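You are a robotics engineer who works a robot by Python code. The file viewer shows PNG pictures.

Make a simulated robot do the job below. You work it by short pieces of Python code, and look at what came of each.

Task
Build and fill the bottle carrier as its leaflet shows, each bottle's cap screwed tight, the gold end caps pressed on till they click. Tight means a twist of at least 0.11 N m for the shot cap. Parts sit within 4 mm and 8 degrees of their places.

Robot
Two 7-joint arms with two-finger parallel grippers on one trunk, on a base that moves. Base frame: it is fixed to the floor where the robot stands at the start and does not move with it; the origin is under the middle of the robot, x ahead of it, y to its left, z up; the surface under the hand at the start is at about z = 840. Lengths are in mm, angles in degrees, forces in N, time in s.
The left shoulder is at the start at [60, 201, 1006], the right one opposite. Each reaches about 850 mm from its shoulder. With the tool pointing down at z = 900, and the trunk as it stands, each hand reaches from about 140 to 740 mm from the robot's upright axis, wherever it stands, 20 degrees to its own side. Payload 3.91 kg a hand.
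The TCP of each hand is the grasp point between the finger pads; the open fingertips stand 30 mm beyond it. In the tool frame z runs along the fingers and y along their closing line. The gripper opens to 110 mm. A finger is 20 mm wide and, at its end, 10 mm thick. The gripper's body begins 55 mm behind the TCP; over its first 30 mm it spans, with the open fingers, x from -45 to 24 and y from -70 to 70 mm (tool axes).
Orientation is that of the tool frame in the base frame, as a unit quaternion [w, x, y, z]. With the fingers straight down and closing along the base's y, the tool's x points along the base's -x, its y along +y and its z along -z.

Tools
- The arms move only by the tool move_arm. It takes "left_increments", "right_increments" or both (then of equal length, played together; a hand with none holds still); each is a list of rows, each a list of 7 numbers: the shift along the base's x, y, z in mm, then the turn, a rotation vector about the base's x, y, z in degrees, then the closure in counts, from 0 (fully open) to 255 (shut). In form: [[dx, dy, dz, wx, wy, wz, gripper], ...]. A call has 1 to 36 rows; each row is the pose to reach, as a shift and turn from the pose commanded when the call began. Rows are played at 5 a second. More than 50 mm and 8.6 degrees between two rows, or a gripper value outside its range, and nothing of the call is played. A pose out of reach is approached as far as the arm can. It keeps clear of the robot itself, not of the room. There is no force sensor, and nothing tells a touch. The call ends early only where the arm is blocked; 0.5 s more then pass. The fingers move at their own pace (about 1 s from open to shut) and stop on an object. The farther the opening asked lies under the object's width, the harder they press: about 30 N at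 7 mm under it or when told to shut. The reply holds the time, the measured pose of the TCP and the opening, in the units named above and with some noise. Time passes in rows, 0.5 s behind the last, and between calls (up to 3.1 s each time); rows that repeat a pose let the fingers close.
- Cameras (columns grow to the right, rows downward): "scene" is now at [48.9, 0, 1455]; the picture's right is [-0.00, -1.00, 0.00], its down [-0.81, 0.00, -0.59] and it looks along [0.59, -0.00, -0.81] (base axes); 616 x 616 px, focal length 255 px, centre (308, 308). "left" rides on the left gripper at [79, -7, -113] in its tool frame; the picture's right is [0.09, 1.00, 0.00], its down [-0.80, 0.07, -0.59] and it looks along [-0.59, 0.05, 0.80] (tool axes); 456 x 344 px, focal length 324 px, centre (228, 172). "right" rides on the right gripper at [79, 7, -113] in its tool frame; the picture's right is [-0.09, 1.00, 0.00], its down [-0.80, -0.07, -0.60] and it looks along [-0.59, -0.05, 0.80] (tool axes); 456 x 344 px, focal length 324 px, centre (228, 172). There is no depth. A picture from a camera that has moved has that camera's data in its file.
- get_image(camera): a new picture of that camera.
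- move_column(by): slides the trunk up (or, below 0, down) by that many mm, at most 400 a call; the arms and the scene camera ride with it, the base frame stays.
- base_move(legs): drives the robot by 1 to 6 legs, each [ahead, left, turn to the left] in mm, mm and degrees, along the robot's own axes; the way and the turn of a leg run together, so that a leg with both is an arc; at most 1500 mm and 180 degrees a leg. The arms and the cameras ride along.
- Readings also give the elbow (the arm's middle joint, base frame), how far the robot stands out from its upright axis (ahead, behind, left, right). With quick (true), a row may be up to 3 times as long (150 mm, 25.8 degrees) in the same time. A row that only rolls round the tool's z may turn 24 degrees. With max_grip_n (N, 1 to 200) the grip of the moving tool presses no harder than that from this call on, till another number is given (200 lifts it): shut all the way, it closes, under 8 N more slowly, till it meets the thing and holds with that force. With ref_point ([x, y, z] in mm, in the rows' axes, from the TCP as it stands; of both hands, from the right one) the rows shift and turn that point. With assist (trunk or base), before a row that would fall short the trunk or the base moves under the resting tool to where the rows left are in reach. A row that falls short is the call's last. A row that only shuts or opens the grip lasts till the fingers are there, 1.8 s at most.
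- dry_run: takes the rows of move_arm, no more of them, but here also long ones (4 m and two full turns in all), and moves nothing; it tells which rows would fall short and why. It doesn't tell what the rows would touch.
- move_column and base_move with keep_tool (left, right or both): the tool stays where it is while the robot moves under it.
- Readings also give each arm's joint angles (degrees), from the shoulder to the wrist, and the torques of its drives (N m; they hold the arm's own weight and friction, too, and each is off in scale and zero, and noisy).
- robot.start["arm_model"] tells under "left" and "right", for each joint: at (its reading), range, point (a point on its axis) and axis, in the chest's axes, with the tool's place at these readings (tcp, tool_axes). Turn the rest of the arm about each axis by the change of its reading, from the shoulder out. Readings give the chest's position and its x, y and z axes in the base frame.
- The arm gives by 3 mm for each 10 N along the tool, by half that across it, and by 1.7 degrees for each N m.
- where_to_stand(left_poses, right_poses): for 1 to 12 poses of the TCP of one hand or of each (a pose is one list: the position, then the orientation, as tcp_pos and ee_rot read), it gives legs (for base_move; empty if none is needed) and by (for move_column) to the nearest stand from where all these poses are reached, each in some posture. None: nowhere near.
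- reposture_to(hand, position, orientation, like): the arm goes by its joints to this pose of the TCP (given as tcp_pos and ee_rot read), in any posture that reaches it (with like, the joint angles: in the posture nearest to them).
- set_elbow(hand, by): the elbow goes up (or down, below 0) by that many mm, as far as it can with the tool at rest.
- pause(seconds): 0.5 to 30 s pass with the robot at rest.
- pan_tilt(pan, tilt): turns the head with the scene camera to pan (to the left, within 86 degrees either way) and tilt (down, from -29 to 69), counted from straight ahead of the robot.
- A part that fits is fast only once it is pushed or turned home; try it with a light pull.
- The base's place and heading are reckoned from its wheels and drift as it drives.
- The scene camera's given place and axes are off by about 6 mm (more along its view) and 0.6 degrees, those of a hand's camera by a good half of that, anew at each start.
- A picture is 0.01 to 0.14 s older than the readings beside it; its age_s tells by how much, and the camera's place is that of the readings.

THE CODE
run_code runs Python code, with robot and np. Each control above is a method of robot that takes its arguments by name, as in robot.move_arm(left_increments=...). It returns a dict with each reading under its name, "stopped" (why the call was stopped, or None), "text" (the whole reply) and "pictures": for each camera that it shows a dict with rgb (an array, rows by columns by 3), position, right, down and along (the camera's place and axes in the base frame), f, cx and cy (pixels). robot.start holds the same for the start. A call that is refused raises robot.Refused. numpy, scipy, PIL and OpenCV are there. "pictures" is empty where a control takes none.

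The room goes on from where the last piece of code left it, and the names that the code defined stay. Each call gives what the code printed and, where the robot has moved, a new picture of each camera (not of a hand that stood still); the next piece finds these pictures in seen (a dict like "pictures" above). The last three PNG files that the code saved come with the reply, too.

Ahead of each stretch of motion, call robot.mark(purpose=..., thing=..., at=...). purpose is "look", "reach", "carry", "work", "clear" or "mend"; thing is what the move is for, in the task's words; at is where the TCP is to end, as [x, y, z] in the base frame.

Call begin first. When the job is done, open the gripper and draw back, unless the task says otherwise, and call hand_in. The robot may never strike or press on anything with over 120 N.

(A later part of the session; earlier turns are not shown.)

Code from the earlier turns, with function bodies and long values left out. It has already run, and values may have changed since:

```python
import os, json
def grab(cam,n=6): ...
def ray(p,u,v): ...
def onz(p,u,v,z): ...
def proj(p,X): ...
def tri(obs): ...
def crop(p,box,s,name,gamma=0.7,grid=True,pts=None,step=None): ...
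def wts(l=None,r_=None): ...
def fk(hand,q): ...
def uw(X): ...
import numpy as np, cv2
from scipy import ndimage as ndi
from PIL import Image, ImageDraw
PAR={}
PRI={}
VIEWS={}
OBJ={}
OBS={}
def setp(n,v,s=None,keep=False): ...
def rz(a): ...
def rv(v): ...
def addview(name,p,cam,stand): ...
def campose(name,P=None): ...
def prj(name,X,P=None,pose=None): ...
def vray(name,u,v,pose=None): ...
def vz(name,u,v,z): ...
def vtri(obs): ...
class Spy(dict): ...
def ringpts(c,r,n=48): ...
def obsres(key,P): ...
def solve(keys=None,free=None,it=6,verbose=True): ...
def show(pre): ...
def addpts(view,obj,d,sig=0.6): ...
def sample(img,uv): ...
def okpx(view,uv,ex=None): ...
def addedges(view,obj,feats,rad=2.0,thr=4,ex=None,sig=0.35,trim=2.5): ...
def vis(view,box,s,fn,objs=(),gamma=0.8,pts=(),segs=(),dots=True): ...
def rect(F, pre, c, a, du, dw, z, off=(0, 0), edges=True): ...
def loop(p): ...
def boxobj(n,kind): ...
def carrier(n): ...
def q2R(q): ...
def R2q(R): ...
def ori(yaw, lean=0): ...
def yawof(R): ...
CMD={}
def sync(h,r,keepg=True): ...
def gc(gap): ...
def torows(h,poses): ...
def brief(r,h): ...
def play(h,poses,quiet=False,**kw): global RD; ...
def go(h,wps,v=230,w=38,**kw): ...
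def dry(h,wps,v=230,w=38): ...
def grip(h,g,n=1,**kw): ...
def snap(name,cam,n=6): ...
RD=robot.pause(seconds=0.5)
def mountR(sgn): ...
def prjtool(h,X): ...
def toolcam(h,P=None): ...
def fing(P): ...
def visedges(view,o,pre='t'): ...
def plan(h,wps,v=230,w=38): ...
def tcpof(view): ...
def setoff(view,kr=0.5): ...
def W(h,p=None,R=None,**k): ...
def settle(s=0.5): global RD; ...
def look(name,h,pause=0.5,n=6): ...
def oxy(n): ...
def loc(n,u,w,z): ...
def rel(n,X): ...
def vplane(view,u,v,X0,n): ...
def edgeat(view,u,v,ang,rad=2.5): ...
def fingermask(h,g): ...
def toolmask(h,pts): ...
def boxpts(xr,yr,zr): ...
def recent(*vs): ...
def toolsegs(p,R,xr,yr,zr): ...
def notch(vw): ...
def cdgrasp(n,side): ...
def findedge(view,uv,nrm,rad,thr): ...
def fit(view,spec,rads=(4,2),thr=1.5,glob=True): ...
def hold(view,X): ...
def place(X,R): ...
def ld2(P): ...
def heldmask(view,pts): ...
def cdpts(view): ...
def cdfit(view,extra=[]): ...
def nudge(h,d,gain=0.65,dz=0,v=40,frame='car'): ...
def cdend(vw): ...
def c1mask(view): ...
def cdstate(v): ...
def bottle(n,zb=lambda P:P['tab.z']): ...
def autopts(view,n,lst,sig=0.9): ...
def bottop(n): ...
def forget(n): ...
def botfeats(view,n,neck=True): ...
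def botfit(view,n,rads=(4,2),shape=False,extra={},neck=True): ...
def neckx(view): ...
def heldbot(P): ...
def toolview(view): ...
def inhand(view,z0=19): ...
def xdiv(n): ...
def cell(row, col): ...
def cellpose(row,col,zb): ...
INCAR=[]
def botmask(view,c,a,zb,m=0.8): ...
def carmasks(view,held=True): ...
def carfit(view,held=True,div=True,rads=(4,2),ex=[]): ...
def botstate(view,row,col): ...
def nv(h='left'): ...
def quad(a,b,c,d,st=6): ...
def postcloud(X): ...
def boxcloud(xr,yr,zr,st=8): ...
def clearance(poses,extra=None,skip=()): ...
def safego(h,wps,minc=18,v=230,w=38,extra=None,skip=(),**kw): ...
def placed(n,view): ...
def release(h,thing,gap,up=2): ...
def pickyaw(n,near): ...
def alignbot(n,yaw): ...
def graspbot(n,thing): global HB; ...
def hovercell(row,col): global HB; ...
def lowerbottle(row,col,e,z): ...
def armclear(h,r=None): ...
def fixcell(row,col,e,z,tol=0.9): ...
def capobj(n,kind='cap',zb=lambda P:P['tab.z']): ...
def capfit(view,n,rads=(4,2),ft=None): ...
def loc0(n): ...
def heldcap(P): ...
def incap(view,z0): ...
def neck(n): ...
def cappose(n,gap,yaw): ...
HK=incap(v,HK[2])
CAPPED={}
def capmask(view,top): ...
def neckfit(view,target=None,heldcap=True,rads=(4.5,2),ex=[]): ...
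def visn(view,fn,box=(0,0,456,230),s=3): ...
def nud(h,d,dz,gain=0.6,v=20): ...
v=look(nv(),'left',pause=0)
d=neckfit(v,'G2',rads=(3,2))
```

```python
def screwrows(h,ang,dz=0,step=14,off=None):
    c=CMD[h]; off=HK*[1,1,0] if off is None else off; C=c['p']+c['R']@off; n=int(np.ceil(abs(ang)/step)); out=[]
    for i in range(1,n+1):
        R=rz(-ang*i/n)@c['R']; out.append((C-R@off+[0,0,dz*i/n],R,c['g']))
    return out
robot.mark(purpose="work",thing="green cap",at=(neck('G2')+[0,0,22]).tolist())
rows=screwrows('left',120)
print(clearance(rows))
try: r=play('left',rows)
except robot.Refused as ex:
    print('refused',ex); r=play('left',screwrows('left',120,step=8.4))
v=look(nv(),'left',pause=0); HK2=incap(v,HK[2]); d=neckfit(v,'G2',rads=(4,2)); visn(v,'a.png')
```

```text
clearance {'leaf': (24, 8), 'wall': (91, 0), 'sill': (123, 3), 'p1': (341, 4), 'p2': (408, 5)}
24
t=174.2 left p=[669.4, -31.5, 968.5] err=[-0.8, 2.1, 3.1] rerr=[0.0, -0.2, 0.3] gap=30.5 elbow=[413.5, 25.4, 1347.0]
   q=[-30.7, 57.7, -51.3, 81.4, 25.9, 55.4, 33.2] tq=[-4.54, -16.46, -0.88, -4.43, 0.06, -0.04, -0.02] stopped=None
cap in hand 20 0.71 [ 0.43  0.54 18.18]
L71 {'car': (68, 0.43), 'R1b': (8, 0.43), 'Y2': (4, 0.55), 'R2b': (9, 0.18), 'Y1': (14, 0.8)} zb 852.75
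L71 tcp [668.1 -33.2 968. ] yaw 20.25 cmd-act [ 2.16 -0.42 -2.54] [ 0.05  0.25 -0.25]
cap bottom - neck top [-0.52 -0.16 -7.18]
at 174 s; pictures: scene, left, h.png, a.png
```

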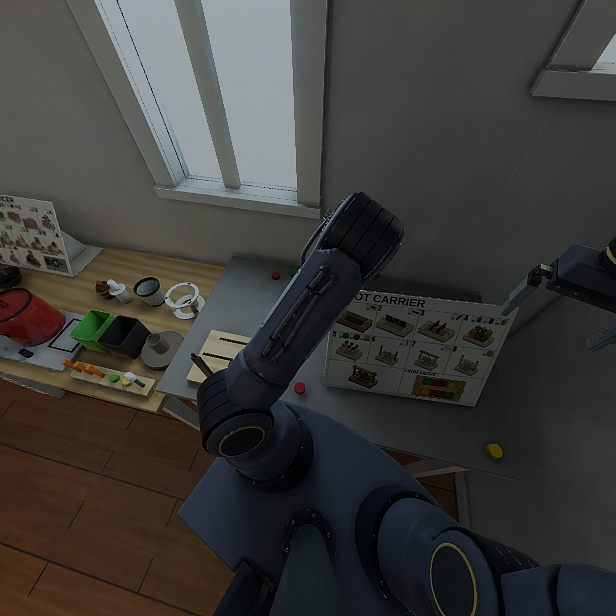

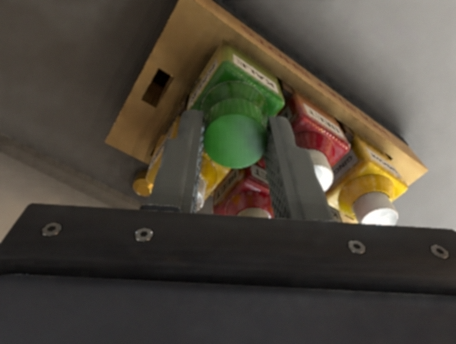

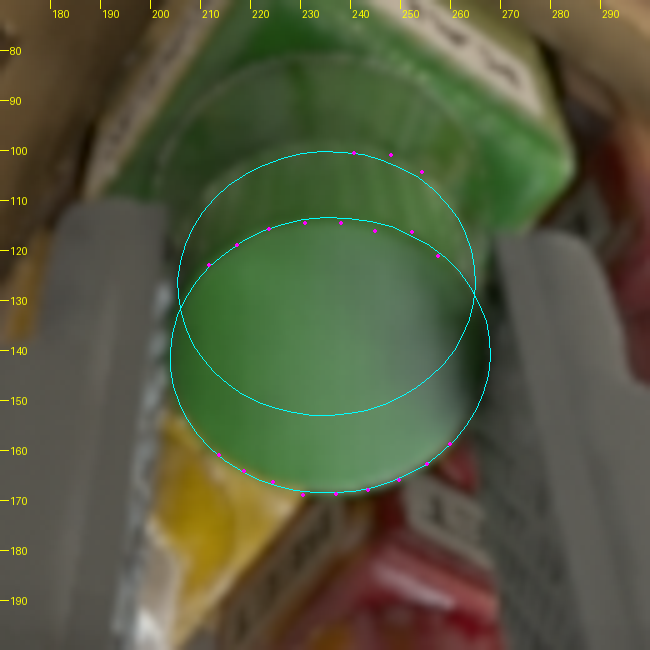

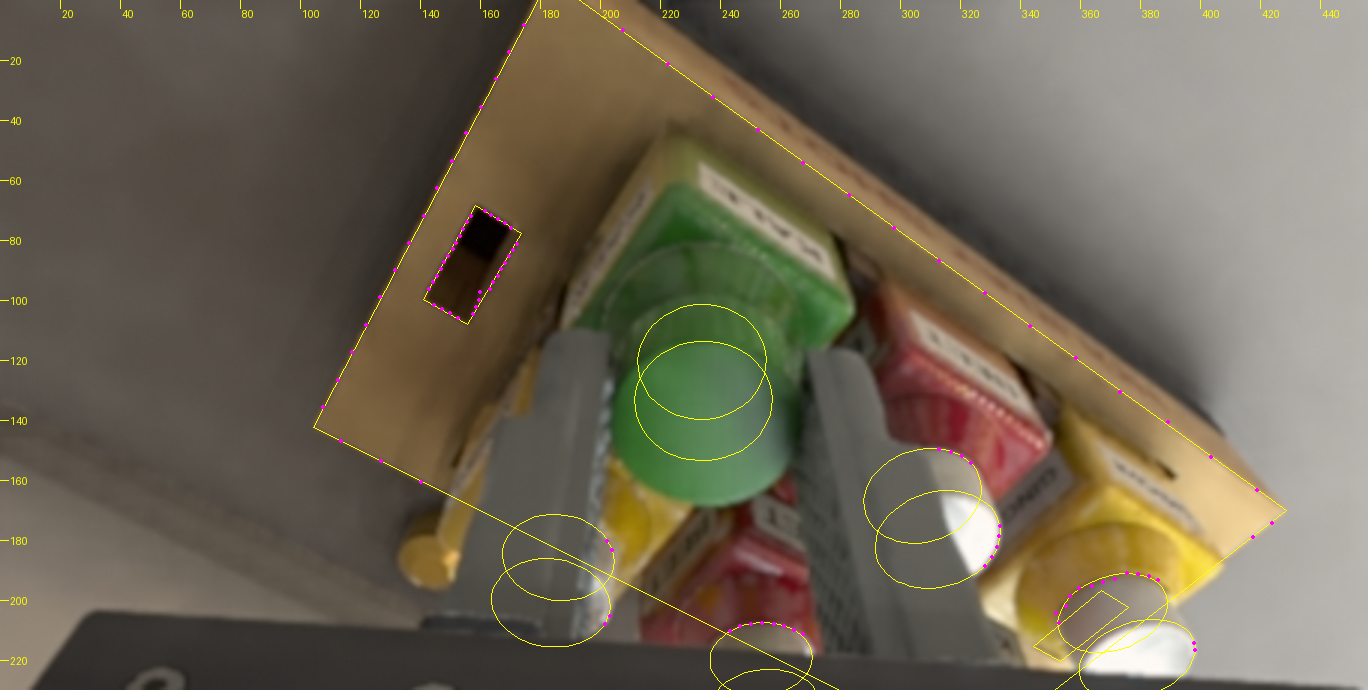

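```python
HK=np.array([0.5,0,18.3])
rows=screwrows('left',150,dz=-1.0)
print(clearance(rows))
r=play('left',rows)
v=look(nv(),'left',pause=0); d=neckfit(v,'G2',rads=(4,2)); visn(v,'a.png'); print([l for l in r['text'].split('\n') if 'allow' in l])
```

```text
clearance {'leaf': (22, 2), 'wall': (110, 5), 'sill': (91, 10), 'p1': (316, 5), 'p2': (380, 6)}
22
t=176.8 left p=[668.6, -32.6, 967.2] err=[-0.9, 1.6, 2.8] rerr=[-0.0, 0.4, 0.1] gap=30.5 elbow=[469.2, 120.7, 1362.8]
   q=[-10.9, 47.6, -15.5, 81.2, -10.6, 53.0, -92.5] tq=[-4.27, -19.83, 0.42, -6.22, -0.26, -0.14, -0.06] stopped=None
L72 {'car': (18, 0.14), 'Y2': (22, 0.75), 'R2b': (21, 1.06)} zb 852.39
L72 tcp [667.5 -34.1 966. ] yaw -129.97 cmd-act [ 1.96 -0.06 -1.52] [-0.   -0.23 -0.03]
cap bottom - neck top [ 0.13 -0.2  -8.75]
["left joints allow a turn about the tool's z of: [100.0, -310.0]"]
at 177 s; pictures: scene, left, a.png
```

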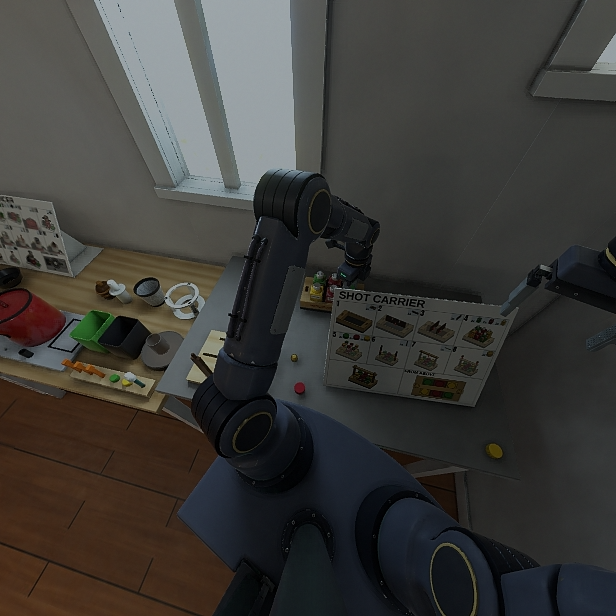

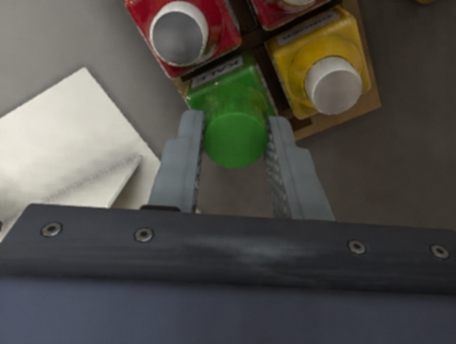

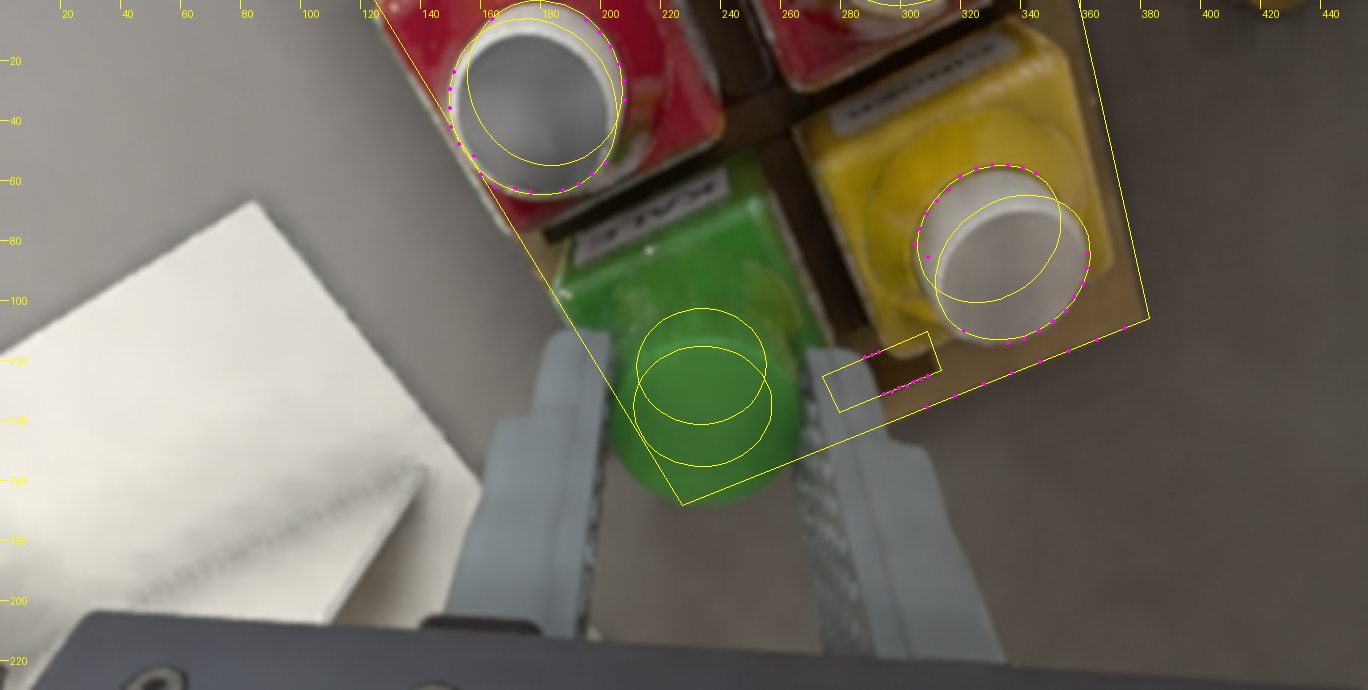

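```python
tot=270
for i in range(3):
    rows=screwrows('left',24,dz=-0.2,step=12); assert clearance(rows)>15
    r=play('left',rows); tot+=24; print(tot,r['left_joint torques'][6],[l for l in r['text'].split('\n') if 'allow' in l])
    if abs(r['left_joint torques'][6])>0.13: break
v=look(nv(),'left',pause=0.5); print(RD['left_joint torques']); d=neckfit(v,'G2',rads=(4,2)); visn(v,'a.png')
```

```text
clearance {'leaf': (56, 0), 'wall': (86, 1), 'sill': (92, 0), 'p1': (346, 1), 'p2': (418, 1)}
t=177.5 left p=[667.2, -33.0, 965.1] err=[-2.1, 1.0, 0.9] rerr=[-0.0, 0.1, 0.3] gap=30.5 elbow=[478.2, 134.6, 1358.2]
   q=[-7.3, 46.9, -9.6, 81.5, -16.3, 53.4, -112.3] tq=[-4.34, -18.69, 0.99, -4.97, -0.19, -0.05, -0.06] stopped=None
294 -0.06 ["left joints allow a turn about the tool's z of: [80.0, -330.0]"]
clearance {'leaf': (67, 0), 'wall': (78, 1), 'sill': (90, 0), 'p1': (342, 0), 'p2': (408, 1)}
t=178.3 left p=[667.4, -32.6, 964.9] err=[-1.9, 1.2, 0.9] rerr=[0.1, 0.2, 0.3] gap=30.5 elbow=[484.0, 145.8, 1354.6]
   q=[-3.4, 46.6, -3.5, 81.5, -21.6, 54.4, -133.0] tq=[-4.29, -18.98, 1.34, -4.88, -0.17, -0.05, -0.03] stopped=None
318 -0.03 ["left joints allow a turn about the tool's z of: [50.0, -360.0]"]
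clearance {'leaf': (72, 1), 'wall': (79, 1), 'sill': (110, 0), 'p1': (347, 0), 'p2': (409, 0)}
t=179.1 left p=[667.0, -31.9, 966.3] err=[-2.3, 1.7, 2.5] rerr=[-0.2, 0.3, 0.2] gap=30.5 elbow=[492.6, 155.7, 1350.7]
   q=[-0.7, 46.4, 0.7, 81.5, -25.0, 55.2, -154.9] tq=[-4.26, -18.42, 1.45, -6.24, -0.28, -0.02, -0.02] stopped=None
342 -0.02 ["left joints allow a turn about the tool's z of: [30.0, -360.0]"]
[-4.49, -18.71, 1.21, -5.84, -0.21, -0.07, -0.02]
L73 {'car': (53, 0.29), 'R1b': (27, 0.44), 'G1': (8, 0.15), 'Y2': (18, 0.87), 'R2b': (25, 0.3), 'Y1': (27, 0.63)} zb 852.71
L73 tcp [668.4 -32.6 965.7] yaw -201.89 cmd-act [ 0.88 -1.04 -1.87] [ 0.02 -0.14 -0.11]
cap bottom - neck top [ 1.24  0.77 -9.32]
at 180 s; pictures: scene, left, a.png
```

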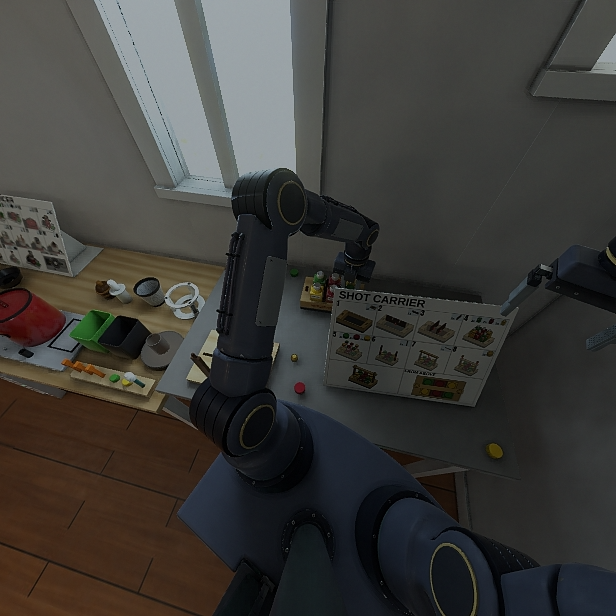

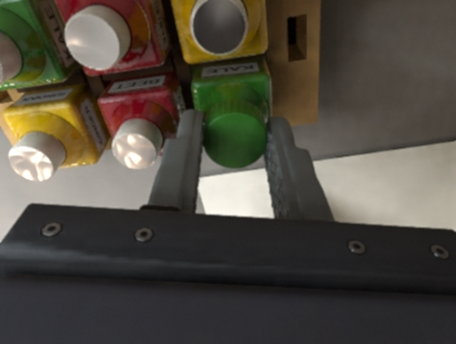

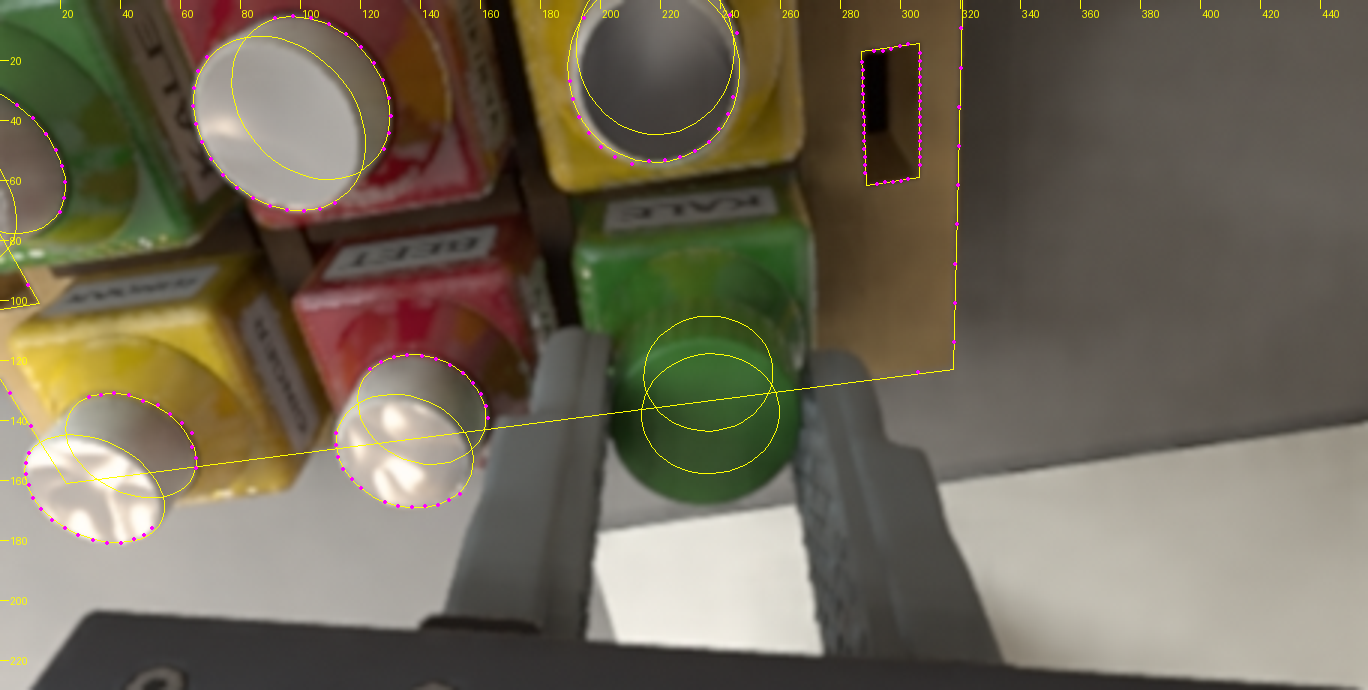

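```python
def rewind(h,ang,up=1.5,gap=41):
    c=CMD[h]; p=c['p']+[0,0,up]; n=int(np.ceil(ang/22))
    rows=[(p,c['R'],gc(gap))]+[(p,rz(ang*i/n)@c['R'],gc(gap)) for i in range(1,n+1)]
    assert clearance(rows)>12
    play(h,rows,quiet=True); return grip(h,255)
rewind('left',270)
v=look(nv(),'left',pause=0); HK=incap(v,18.3); d=neckfit(v,'G2',rads=(4,2))
HK[1]=0
for i in range(5):
    a=40 if i==0 else 24
    rows=screwrows('left',a,dz=-a/90,step=12); assert clearance(rows)>15
    r=play('left',rows,quiet=True); tot+=a; print(tot,r['left_joint torques'][6],r['left_tcp_pos'],r['left_finger_gap'])
    if abs(r['left_joint torques'][6])>0.11: break
v=look(nv(),'left',pause=0.5); print(RD['left_joint torques']); d=neckfit(v,'G2',rads=(4,2)); visn(v,'a.png')
```

```text
clearance {'leaf': (22, 10), 'wall': (79, 0), 'sill': (91, 3), 'p1': (315, 8), 'p2': (380, 6)}
t=184.3 left p=[668.0, -32.1, 966.3] err=[-1.3, 1.5, 1.0] rerr=[0.3, 0.1, 0.1] gap=30.2 elbow=[402.9, -6.2, 1332.3]
   q=[-34.7, 63.1, -61.1, 81.5, 37.0, 59.1, 74.2] tq=[-5.51, -20.66, -3.08, -5.38, -0.06, 0.1, -0.04] stopped=None
cap in hand 24 0.56 [-1.42 -0.05 17.39]
L74 {'car': (61, 0.16), 'Y2': (27, 0.47), 'R2b': (12, 0.29)} zb 852.2
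L74 tcp [667.7 -34.  965.4] yaw 67.98 cmd-act [ 1.64  0.38 -0.1 ] [-0.27  0.01  0.02]
cap bottom - neck top [ 0.64  0.92 -8.16]
clearance {'leaf': (27, 3), 'wall': (112, 2), 'sill': (133, 0), 'p1': (346, 0), 'p2': (408, 0)}
382 -0.04 [667.9, -33.2, 966.6] 30.2
clearance {'leaf': (21, 1), 'wall': (119, 0), 'sill': (137, 1), 'p1': (341, 1), 'p2': (416, 0)}
406 -0.05 [666.7, -33.1, 966.5] 30.2
clearance {'leaf': (20, 1), 'wall': (134, 1), 'sill': (122, 1), 'p1': (316, 1), 'p2': (387, 1)}
430 -0.03 [668.3, -30.6, 965.2] 30.2
clearance {'leaf': (22, 0), 'wall': (116, 1), 'sill': (124, 0), 'p1': (313, 0), 'p2': (377, 1)}
454 0.01 [668.3, -29.1, 966.1] 30.2
clearance {'leaf': (42, 0), 'wall': (112, 1), 'sill': (136, 1), 'p1': (313, 1), 'p2': (378, 1)}
478 -0.03 [668.7, -28.8, 965.9] 30.2
[-5.06, -17.98, -0.35, -4.63, 0.0, 0.43, 0.04]
L75 {'car': (14, 0.22), 'R1b': (27, 0.35), 'G1': (7, 0.18), 'Y2': (5, 0.74), 'R2b': (27, 0.23)} zb 853.61
L75 tcp [668.4 -30.5 963.8] yaw -68.01 cmd-act [ 0.96 -0.43 -0.01] [-0.11 -0.04  0.01]
cap bottom - neck top [  1.26   1.71 -11.19]
at 189 s; pictures: scene, left, h.png, a.png
```

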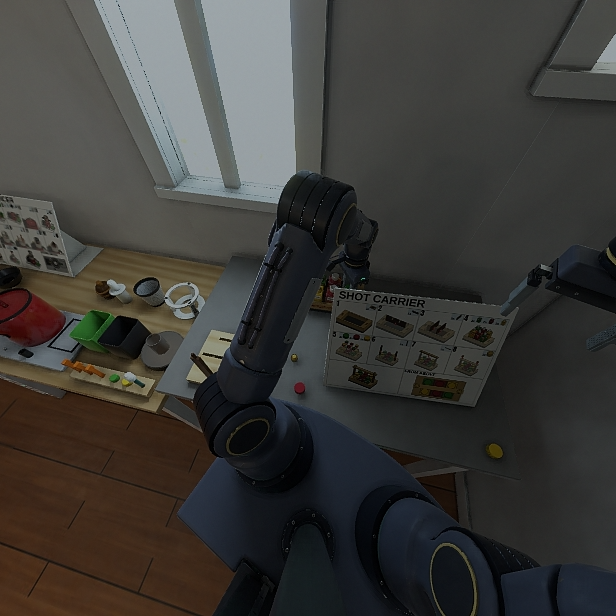

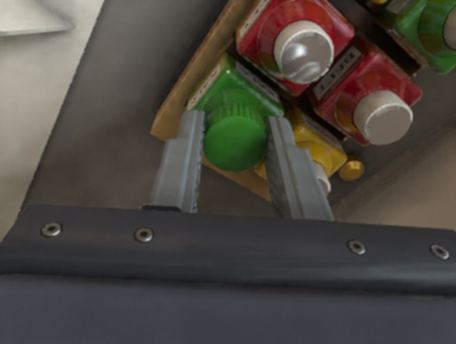

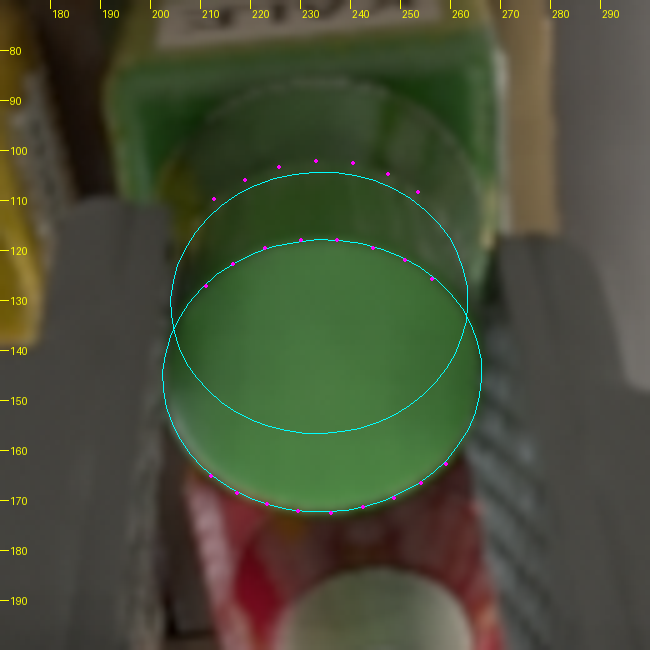

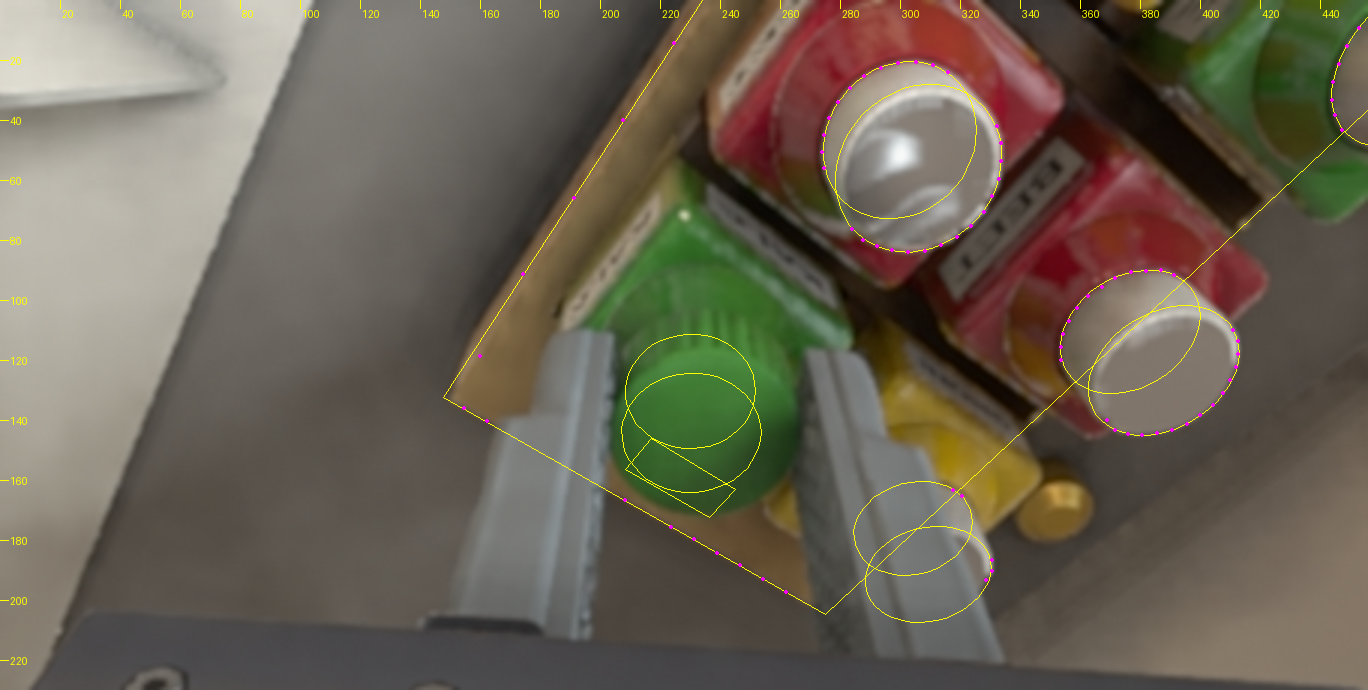

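```python
def unwrap(view,o,zr=(1,14),ar=(-60,60),sa=0.25,sz=0.25):
    h=VIEWS[view]['cam']; a=np.radians(np.arange(*ar,sa)); z=np.arange(*zr,sz); A,Z=np.meshgrid(a,z)
    X=np.stack([o[0]+15.3*np.cos(A),o[1]+15.3*np.sin(A),o[2]+Z],-1); uv=prjtool(h,X)
    return sample(VIEWS[view]['img'],uv)
def ribs(view,o):
    U=unwrap(view,o,(3,11),(-40,40)).sum(2).mean(0); U=U-ndi.gaussian_filter1d(U,24); a=np.arange(-40,40,0.25); w=np.hanning(len(a))
    Ns=np.arange(20,90); c=[np.sum(w*U*np.exp(-1j*np.radians(a)*N))/w.sum() for N in Ns]; k=np.argmax(np.abs(c)); return Ns,np.array(c),Ns[k]
rowsI=[]
for vw,o in [('L66',(1.15,0,18.3)),('L67',(1.17,0,18.3)),('L70',(1.13,0,18.3)),('L71',(0.45,0,18.3)),('L72',(0.5,0,18.3)),('L73',(0.5,0,18.3)),('L74',(-1.4,0,17.4)),('L75',(-1.4,0,17.4))]:
    U=unwrap(vw,o); U=U-ndi.gaussian_filter(U,(0,20,0)); rowsI.append(np.clip(128+U*14,0,255)); rowsI.append(np.zeros((4,U.shape[1],3)))
    Ns,c,N=ribs(vw,o); print(vw,N,[(n,round(abs(c[n-20]),2),round(np.degrees(np.angle(c[n-20])))) for n in(36,40,48)])
im=Image.fromarray(np.vstack(rowsI).astype(np.uint8)); im.resize((im.width*2,im.height*2)).save('a.png')
ims=[vis(vw,(170,50,300,190),4,'t.png',gamma=0.7) for vw in('L70','L71','L72','L73','L74','L75')]
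o=Image.new('RGB',(520*3,560*2))
for i,im in enumerate(ims): o.paste(im,((i%3)*520,(i//3)*560))
o.save('b.png'); os.remove('t.png')
```

```text
L66 27 [(36, np.float64(0.56), -101), (40, np.float64(0.58), -58), (48, np.float64(0.11), 144)]
L67 34 [(36, np.float64(1.87), -151), (40, np.float64(0.7), -99), (48, np.float64(0.36), 174)]
L70 34 [(36, np.float64(1.74), -155), (40, np.float64(0.58), -87), (48, np.float64(0.25), 149)]
L71 27 [(36, np.float64(1.8), -117), (40, np.float64(0.66), -99), (48, np.float64(0.22), 175)]
L72 30 [(36, np.float64(0.38), 63), (40, np.float64(0.69), 139), (48, np.float64(0.25), 175)]
L73 31 [(36, np.float64(1.58), -172), (40, np.float64(0.24), -109), (48, np.float64(0.29), 104)]
L74 31 [(36, np.float64(0.7), 53), (40, np.float64(0.37), 106), (48, np.float64(0.47), 54)]
L75 31 [(36, np.float64(6.7), 131), (40, np.float64(2.57), 126), (48, np.float64(2.84), 60)]
at 189 s; pictures: a.png, b.png
```

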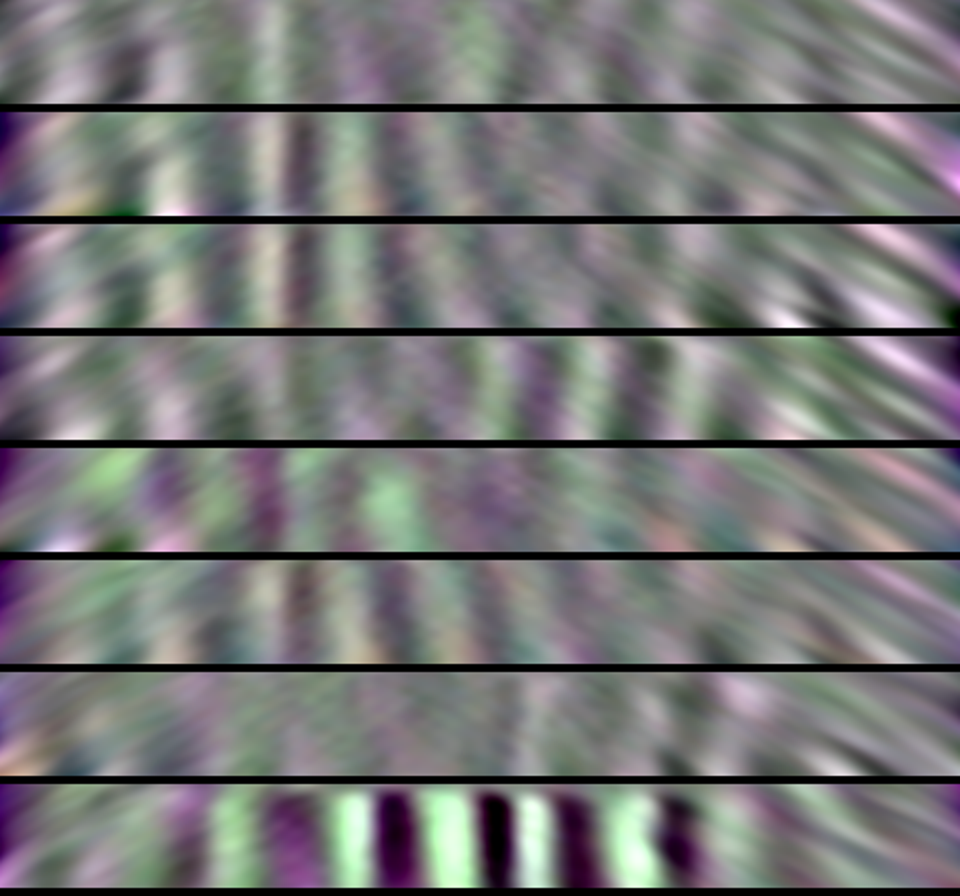

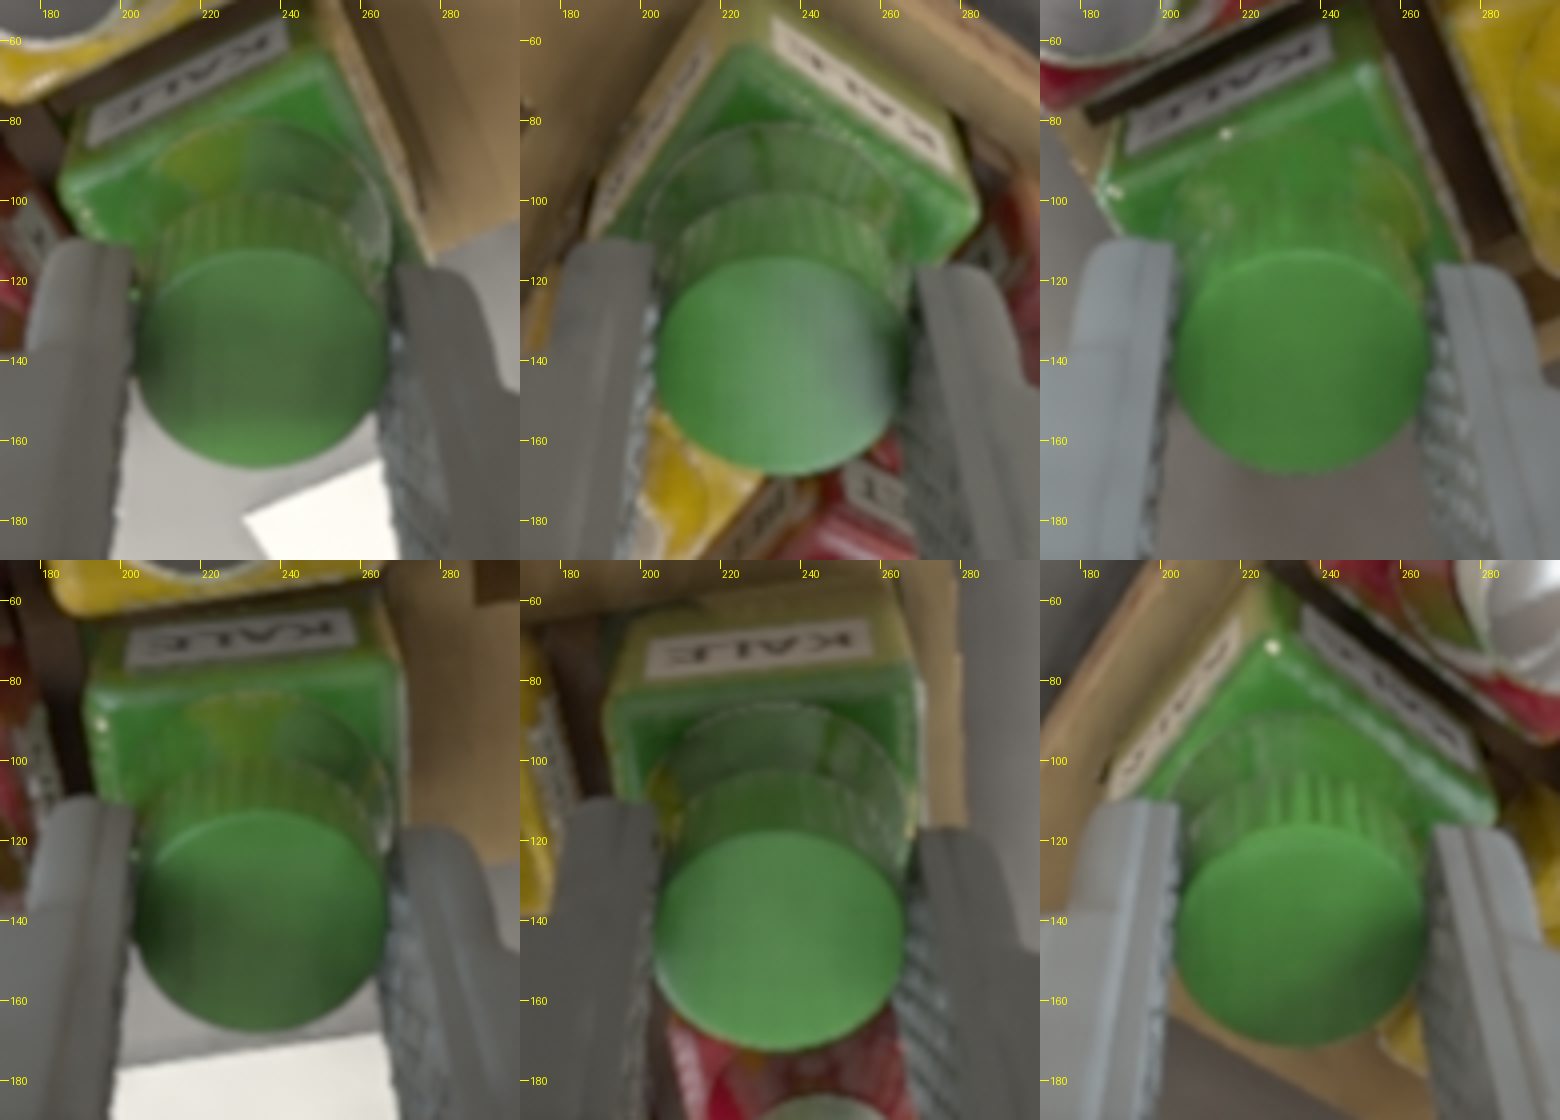

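```python
setp('car.zb',852.6,0.25); PRI['car.zb']=(852.6,1e-7)
d=neckfit('L75','G2',rads=(2,))
def ribphase(vw,o,N=32):
    Ns,c,_=ribs(vw,o); return round(abs(c[N-20]),2),round(np.degrees(np.angle(c[N-20]))/N,2)
r=play('left',screwrows('left',17,dz=-0.2,step=9)); tot+=17
v=look(nv(),'left',pause=0)
for vw,o in [('L67',(1.17,0,18.3)),('L70',(1.13,0,18.3)),('L71',(0.45,0,18.3)),('L72',(0.5,0,18.3)),('L73',(0.5,0,18.3)),('L74',(-1.4,0,17.4)),('L75',(-1.4,0,17.4)),(v,(-1.4,0,17.4))]: print(vw,ribphase(vw,o))
d=neckfit(v,'G2',rads=(4,2))
ims=[vis(vw,(170,50,300,190),5,'t.png',gamma=0.7) for vw in('L75',v)]
o=Image.new('RGB',(1300,700))
for i,im in enumerate(ims): o.paste(im,(i*650,0))
o.save('b.png'); os.remove('t.png')
```

```text
L75 {'car': (14, 0.35), 'R1b': (27, 0.28), 'G1': (7, 0.25), 'Y2': (5, 1.2), 'R2b': (27, 0.3)} zb 852.6
L75 tcp [668.4 -30.8 963.2] yaw -67.99 cmd-act [ 0.9  -0.17  0.67] [-0.06 -0.05 -0.01]
cap bottom - neck top [  1.32   1.43 -10.86]
t=189.9 left p=[668.9, -30.2, 964.9] err=[-0.8, 0.7, 1.3] rerr=[-0.2, -0.1, 0.0] gap=30.4 elbow=[455.5, 94.6, 1365.1]
   q=[-16.9, 49.0, -25.8, 82.1, -1.0, 51.5, -54.3] tq=[-4.56, -18.76, 0.04, -5.37, -0.1, 0.15, -0.06] stopped=None
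L67 (np.float64(2.02), np.float64(5.15))
L70 (np.float64(1.96), np.float64(4.95))
L71 (np.float64(1.99), np.float64(-2.79))
L72 (np.float64(1.18), np.float64(-1.12))
L73 (np.float64(2.47), np.float64(4.9))
L74 (np.float64(1.04), np.float64(2.54))
L75 (np.float64(10.87), np.float64(4.31))
L76 (np.float64(7.48), np.float64(4.86))
L76 {'car': (7, 0.34), 'R1b': (27, 0.36), 'Y2': (17, 0.53), 'R2b': (24, 0.49)} zb 852.6
L76 tcp [667.9 -30.8 963.1] yaw -85.14 cmd-act [ 1.83 -0.02  0.57] [0.2  0.14 0.14]
cap bottom - neck top [  0.44   1.2  -10.95]
at 190 s; pictures: scene, left, b.png
```

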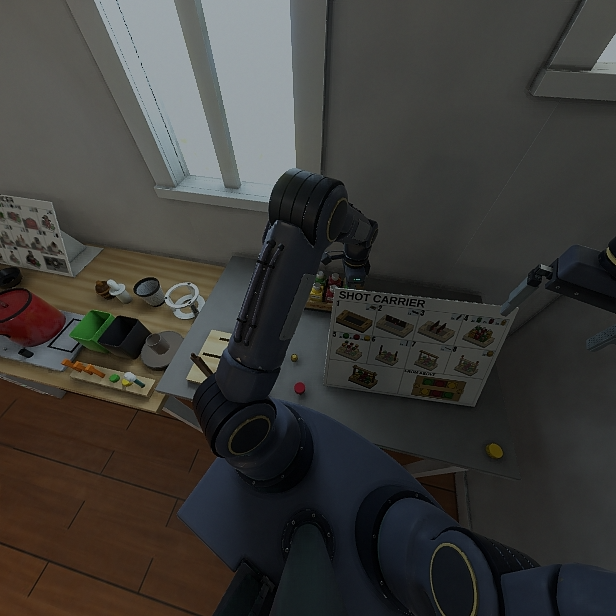

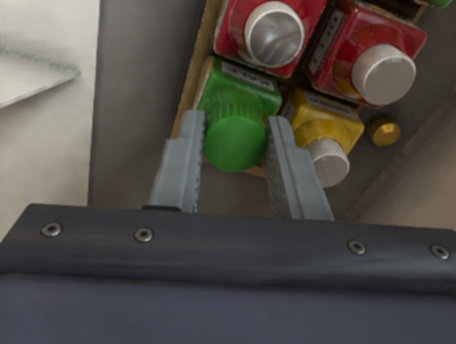

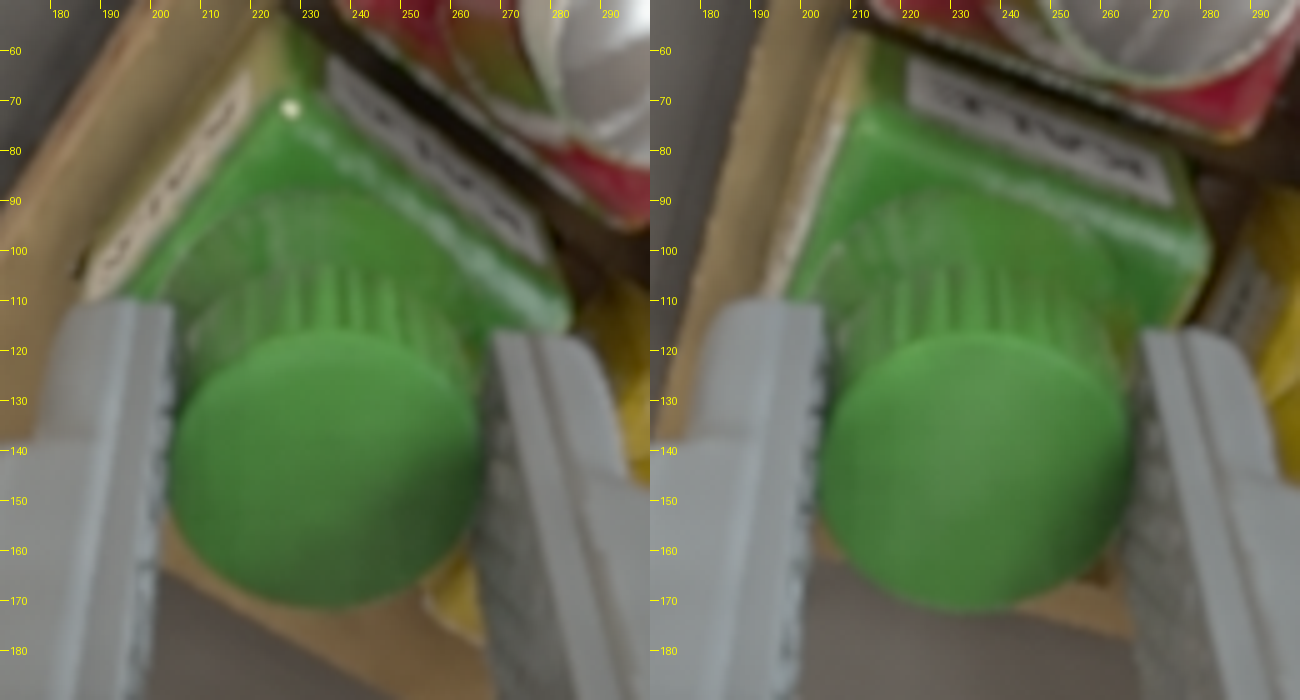

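```python
for i in range(5):
    a=24
    rows=screwrows('left',a,dz=-a/90,step=12); assert clearance(rows)>15
    r=play('left',rows,quiet=True); tot+=a; v=look(nv(),'left',pause=0,n=4); print(tot,r['left_joint torques'][6],r['left_tcp_pos'],r['left_finger_gap'],ribphase(v,(-1.4,0,17.4)),r['left_joint angles'][6])
    if abs(r['left_joint torques'][6])>0.10: break
v=look(nv(),'left',pause=0.5); print(RD['left_joint torques']); d=neckfit(v,'G2',rads=(4,2)); visn(v,'a.png')
```

```text
clearance {'leaf': (65, 1), 'wall': (121, 0), 'sill': (112, 1), 'p1': (339, 0), 'p2': (390, 0)}
519 -0.05 [668.3, -29.1, 964.6] 30.4 (np.float64(2.61), np.float64(5.21)) -75.3
clearance {'leaf': (57, 1), 'wall': (108, 1), 'sill': (88, 1), 'p1': (350, 0), 'p2': (416, 1)}
543 -0.16 [669.0, -31.6, 964.1] 30.4 (np.float64(1.5), np.float64(-0.66)) -95.2
[-4.6, -19.45, 0.44, -4.68, -0.19, 0.39, -0.12]
L79 {'car': (17, 0.16), 'R1b': (6, 0.13), 'Y2': (27, 0.47), 'R2b': (27, 0.81)} zb 852.6
L79 tcp [670.  -30.3 963.2] yaw -132.92 cmd-act [ 0.83 -0.9  -0.12] [ 0.24  0.02 -0.08]
cap bottom - neck top [  1.41   2.07 -10.79]
at 192 s; pictures: scene, left, a.png
```

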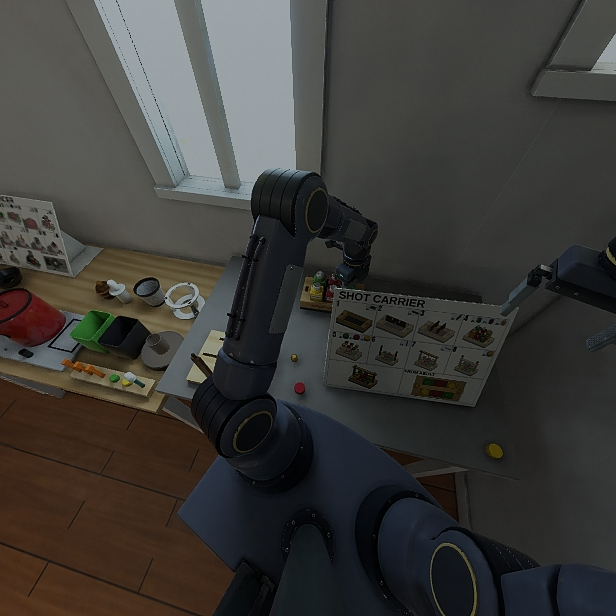

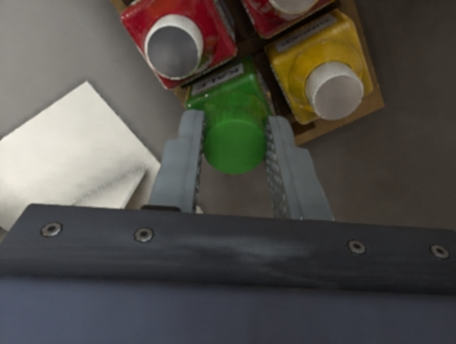

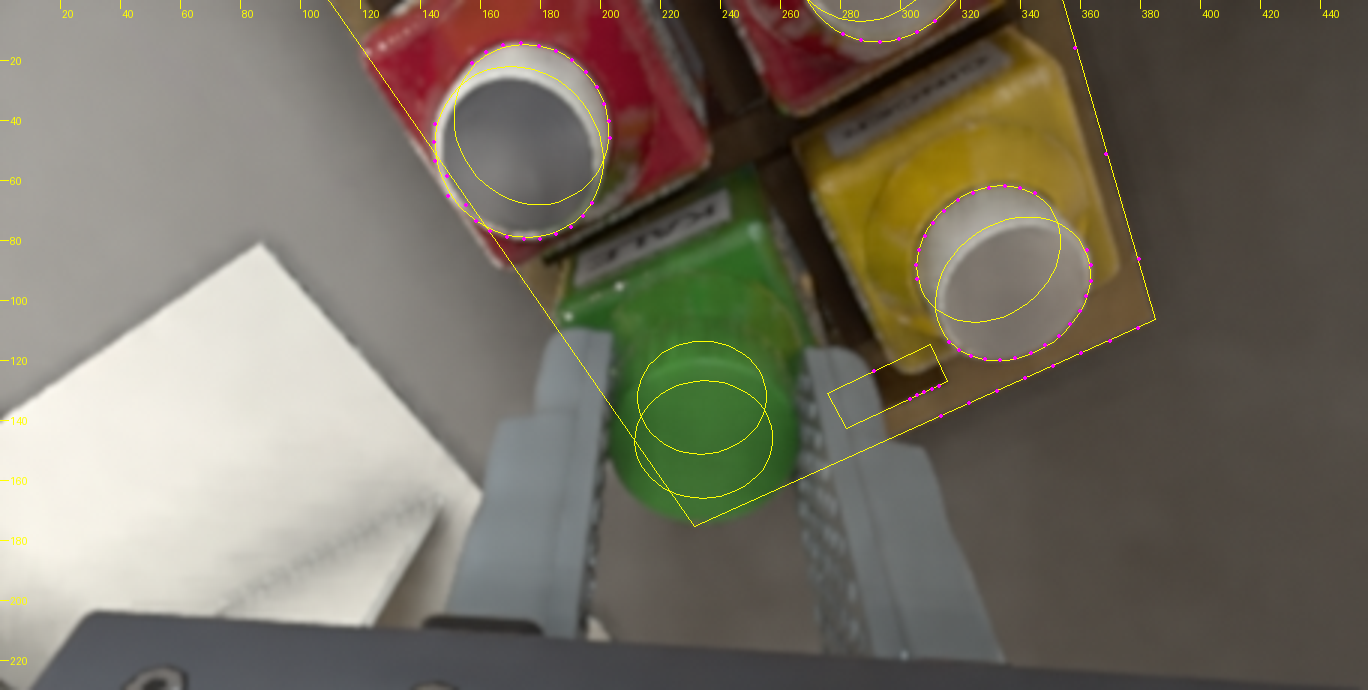

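```python
r=play('left',screwrows('left',10,dz=0,step=5),quiet=True); tot+=10; print(tot,r['left_joint torques'],r['left_joint angles'][6])
v=look(nv(),'left',pause=0.5); print(RD['left_joint torques'],ribphase(v,(-1.4,0,17.4)),ribphase('L79',(-1.4,0,17.4))); d=neckfit(v,'G2',rads=(4,2)); print([round(PAR[f'v.{v}.{i}'],2) for i in range(6)])
def labelyaw(view,n,ex=[]):
    p,R=tcpof(view); M=[heldmask(view,np.vstack([ringpts([0,0,z],16,16)+HK for z in(0,14.5)])@R.T+p)]+ex
    t=campose(view)[1]; dn=np.linalg.norm(oxy(n)-t[:2])
    for m in INCAR:
        if np.linalg.norm(oxy(m)-t[:2])<dn-5: M+=botmask(view,oxy(m),PAR[m+'.a'],PAR['car.zb'],0.5)
    PRI[n+'.a']=(PAR[n+'.a'],6);PRI[n+'.x']=(PAR[n+'.x'],2);PRI[n+'.y']=(PAR[n+'.y'],2)
    for rad in(4,2.5,1.5):
        addedges(view,n,[f for f in botfeats(view,n,False) if f[0][-1]!='a'],rad=rad,thr=2.5,trim=1.8,ex=M)
        solve([(view,n,'e')],free=lambda m:m.startswith(n+'.'),it=5,verbose=False)
    r=obsres((view,n,'e'),PAR); print(n,'labels',len(r),np.median(np.abs(r)).round(2),'in carrier',rel('car',neck(n)),'yaw',round(PAR[n+'.a']-PAR['car.a'],1)); return PAR[n+'.a']-PAR['car.a']
X=tcpof(v)[0]+tcpof(v)[1]@HK; PAR['G2.x'],PAR['G2.y']=X[:2]; PAR['G2.a']=PAR['car.a']-3
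labelyaw(v,'G2'); vis(v,(150,20,330,200),5,'a.png',['G2'])
```

```text
553 [-5.18, -18.34, 1.13, -5.43, -0.15, 0.36, -0.15] -103.0
[-5.49, -18.41, 1.31, -5.47, 0.04, 0.24, -0.11] (np.float64(0.82), np.float64(3.92)) (np.float64(1.55), np.float64(0.06))
L80 {'car': (28, 0.14), 'R1b': (5, 0.25), 'Y2': (27, 0.37), 'R2b': (27, 0.79)} zb 852.6
L80 tcp [670.6 -30.5 963.9] yaw -142.75 cmd-act [ 0.39 -0.93 -0.77] [-0.24  0.19 -0.25]
cap bottom - neck top [  1.91   2.24 -10.15]
[np.float64(0.02), np.float64(0.04), np.float64(-0.06), np.float64(0.02), np.float64(-0.59), np.float64(0.59)]
G2 labels 21 0.19 in carrier [-26.55 -51.36 942.34] yaw -5.4
at 193 s; pictures: scene, left, a.png
```

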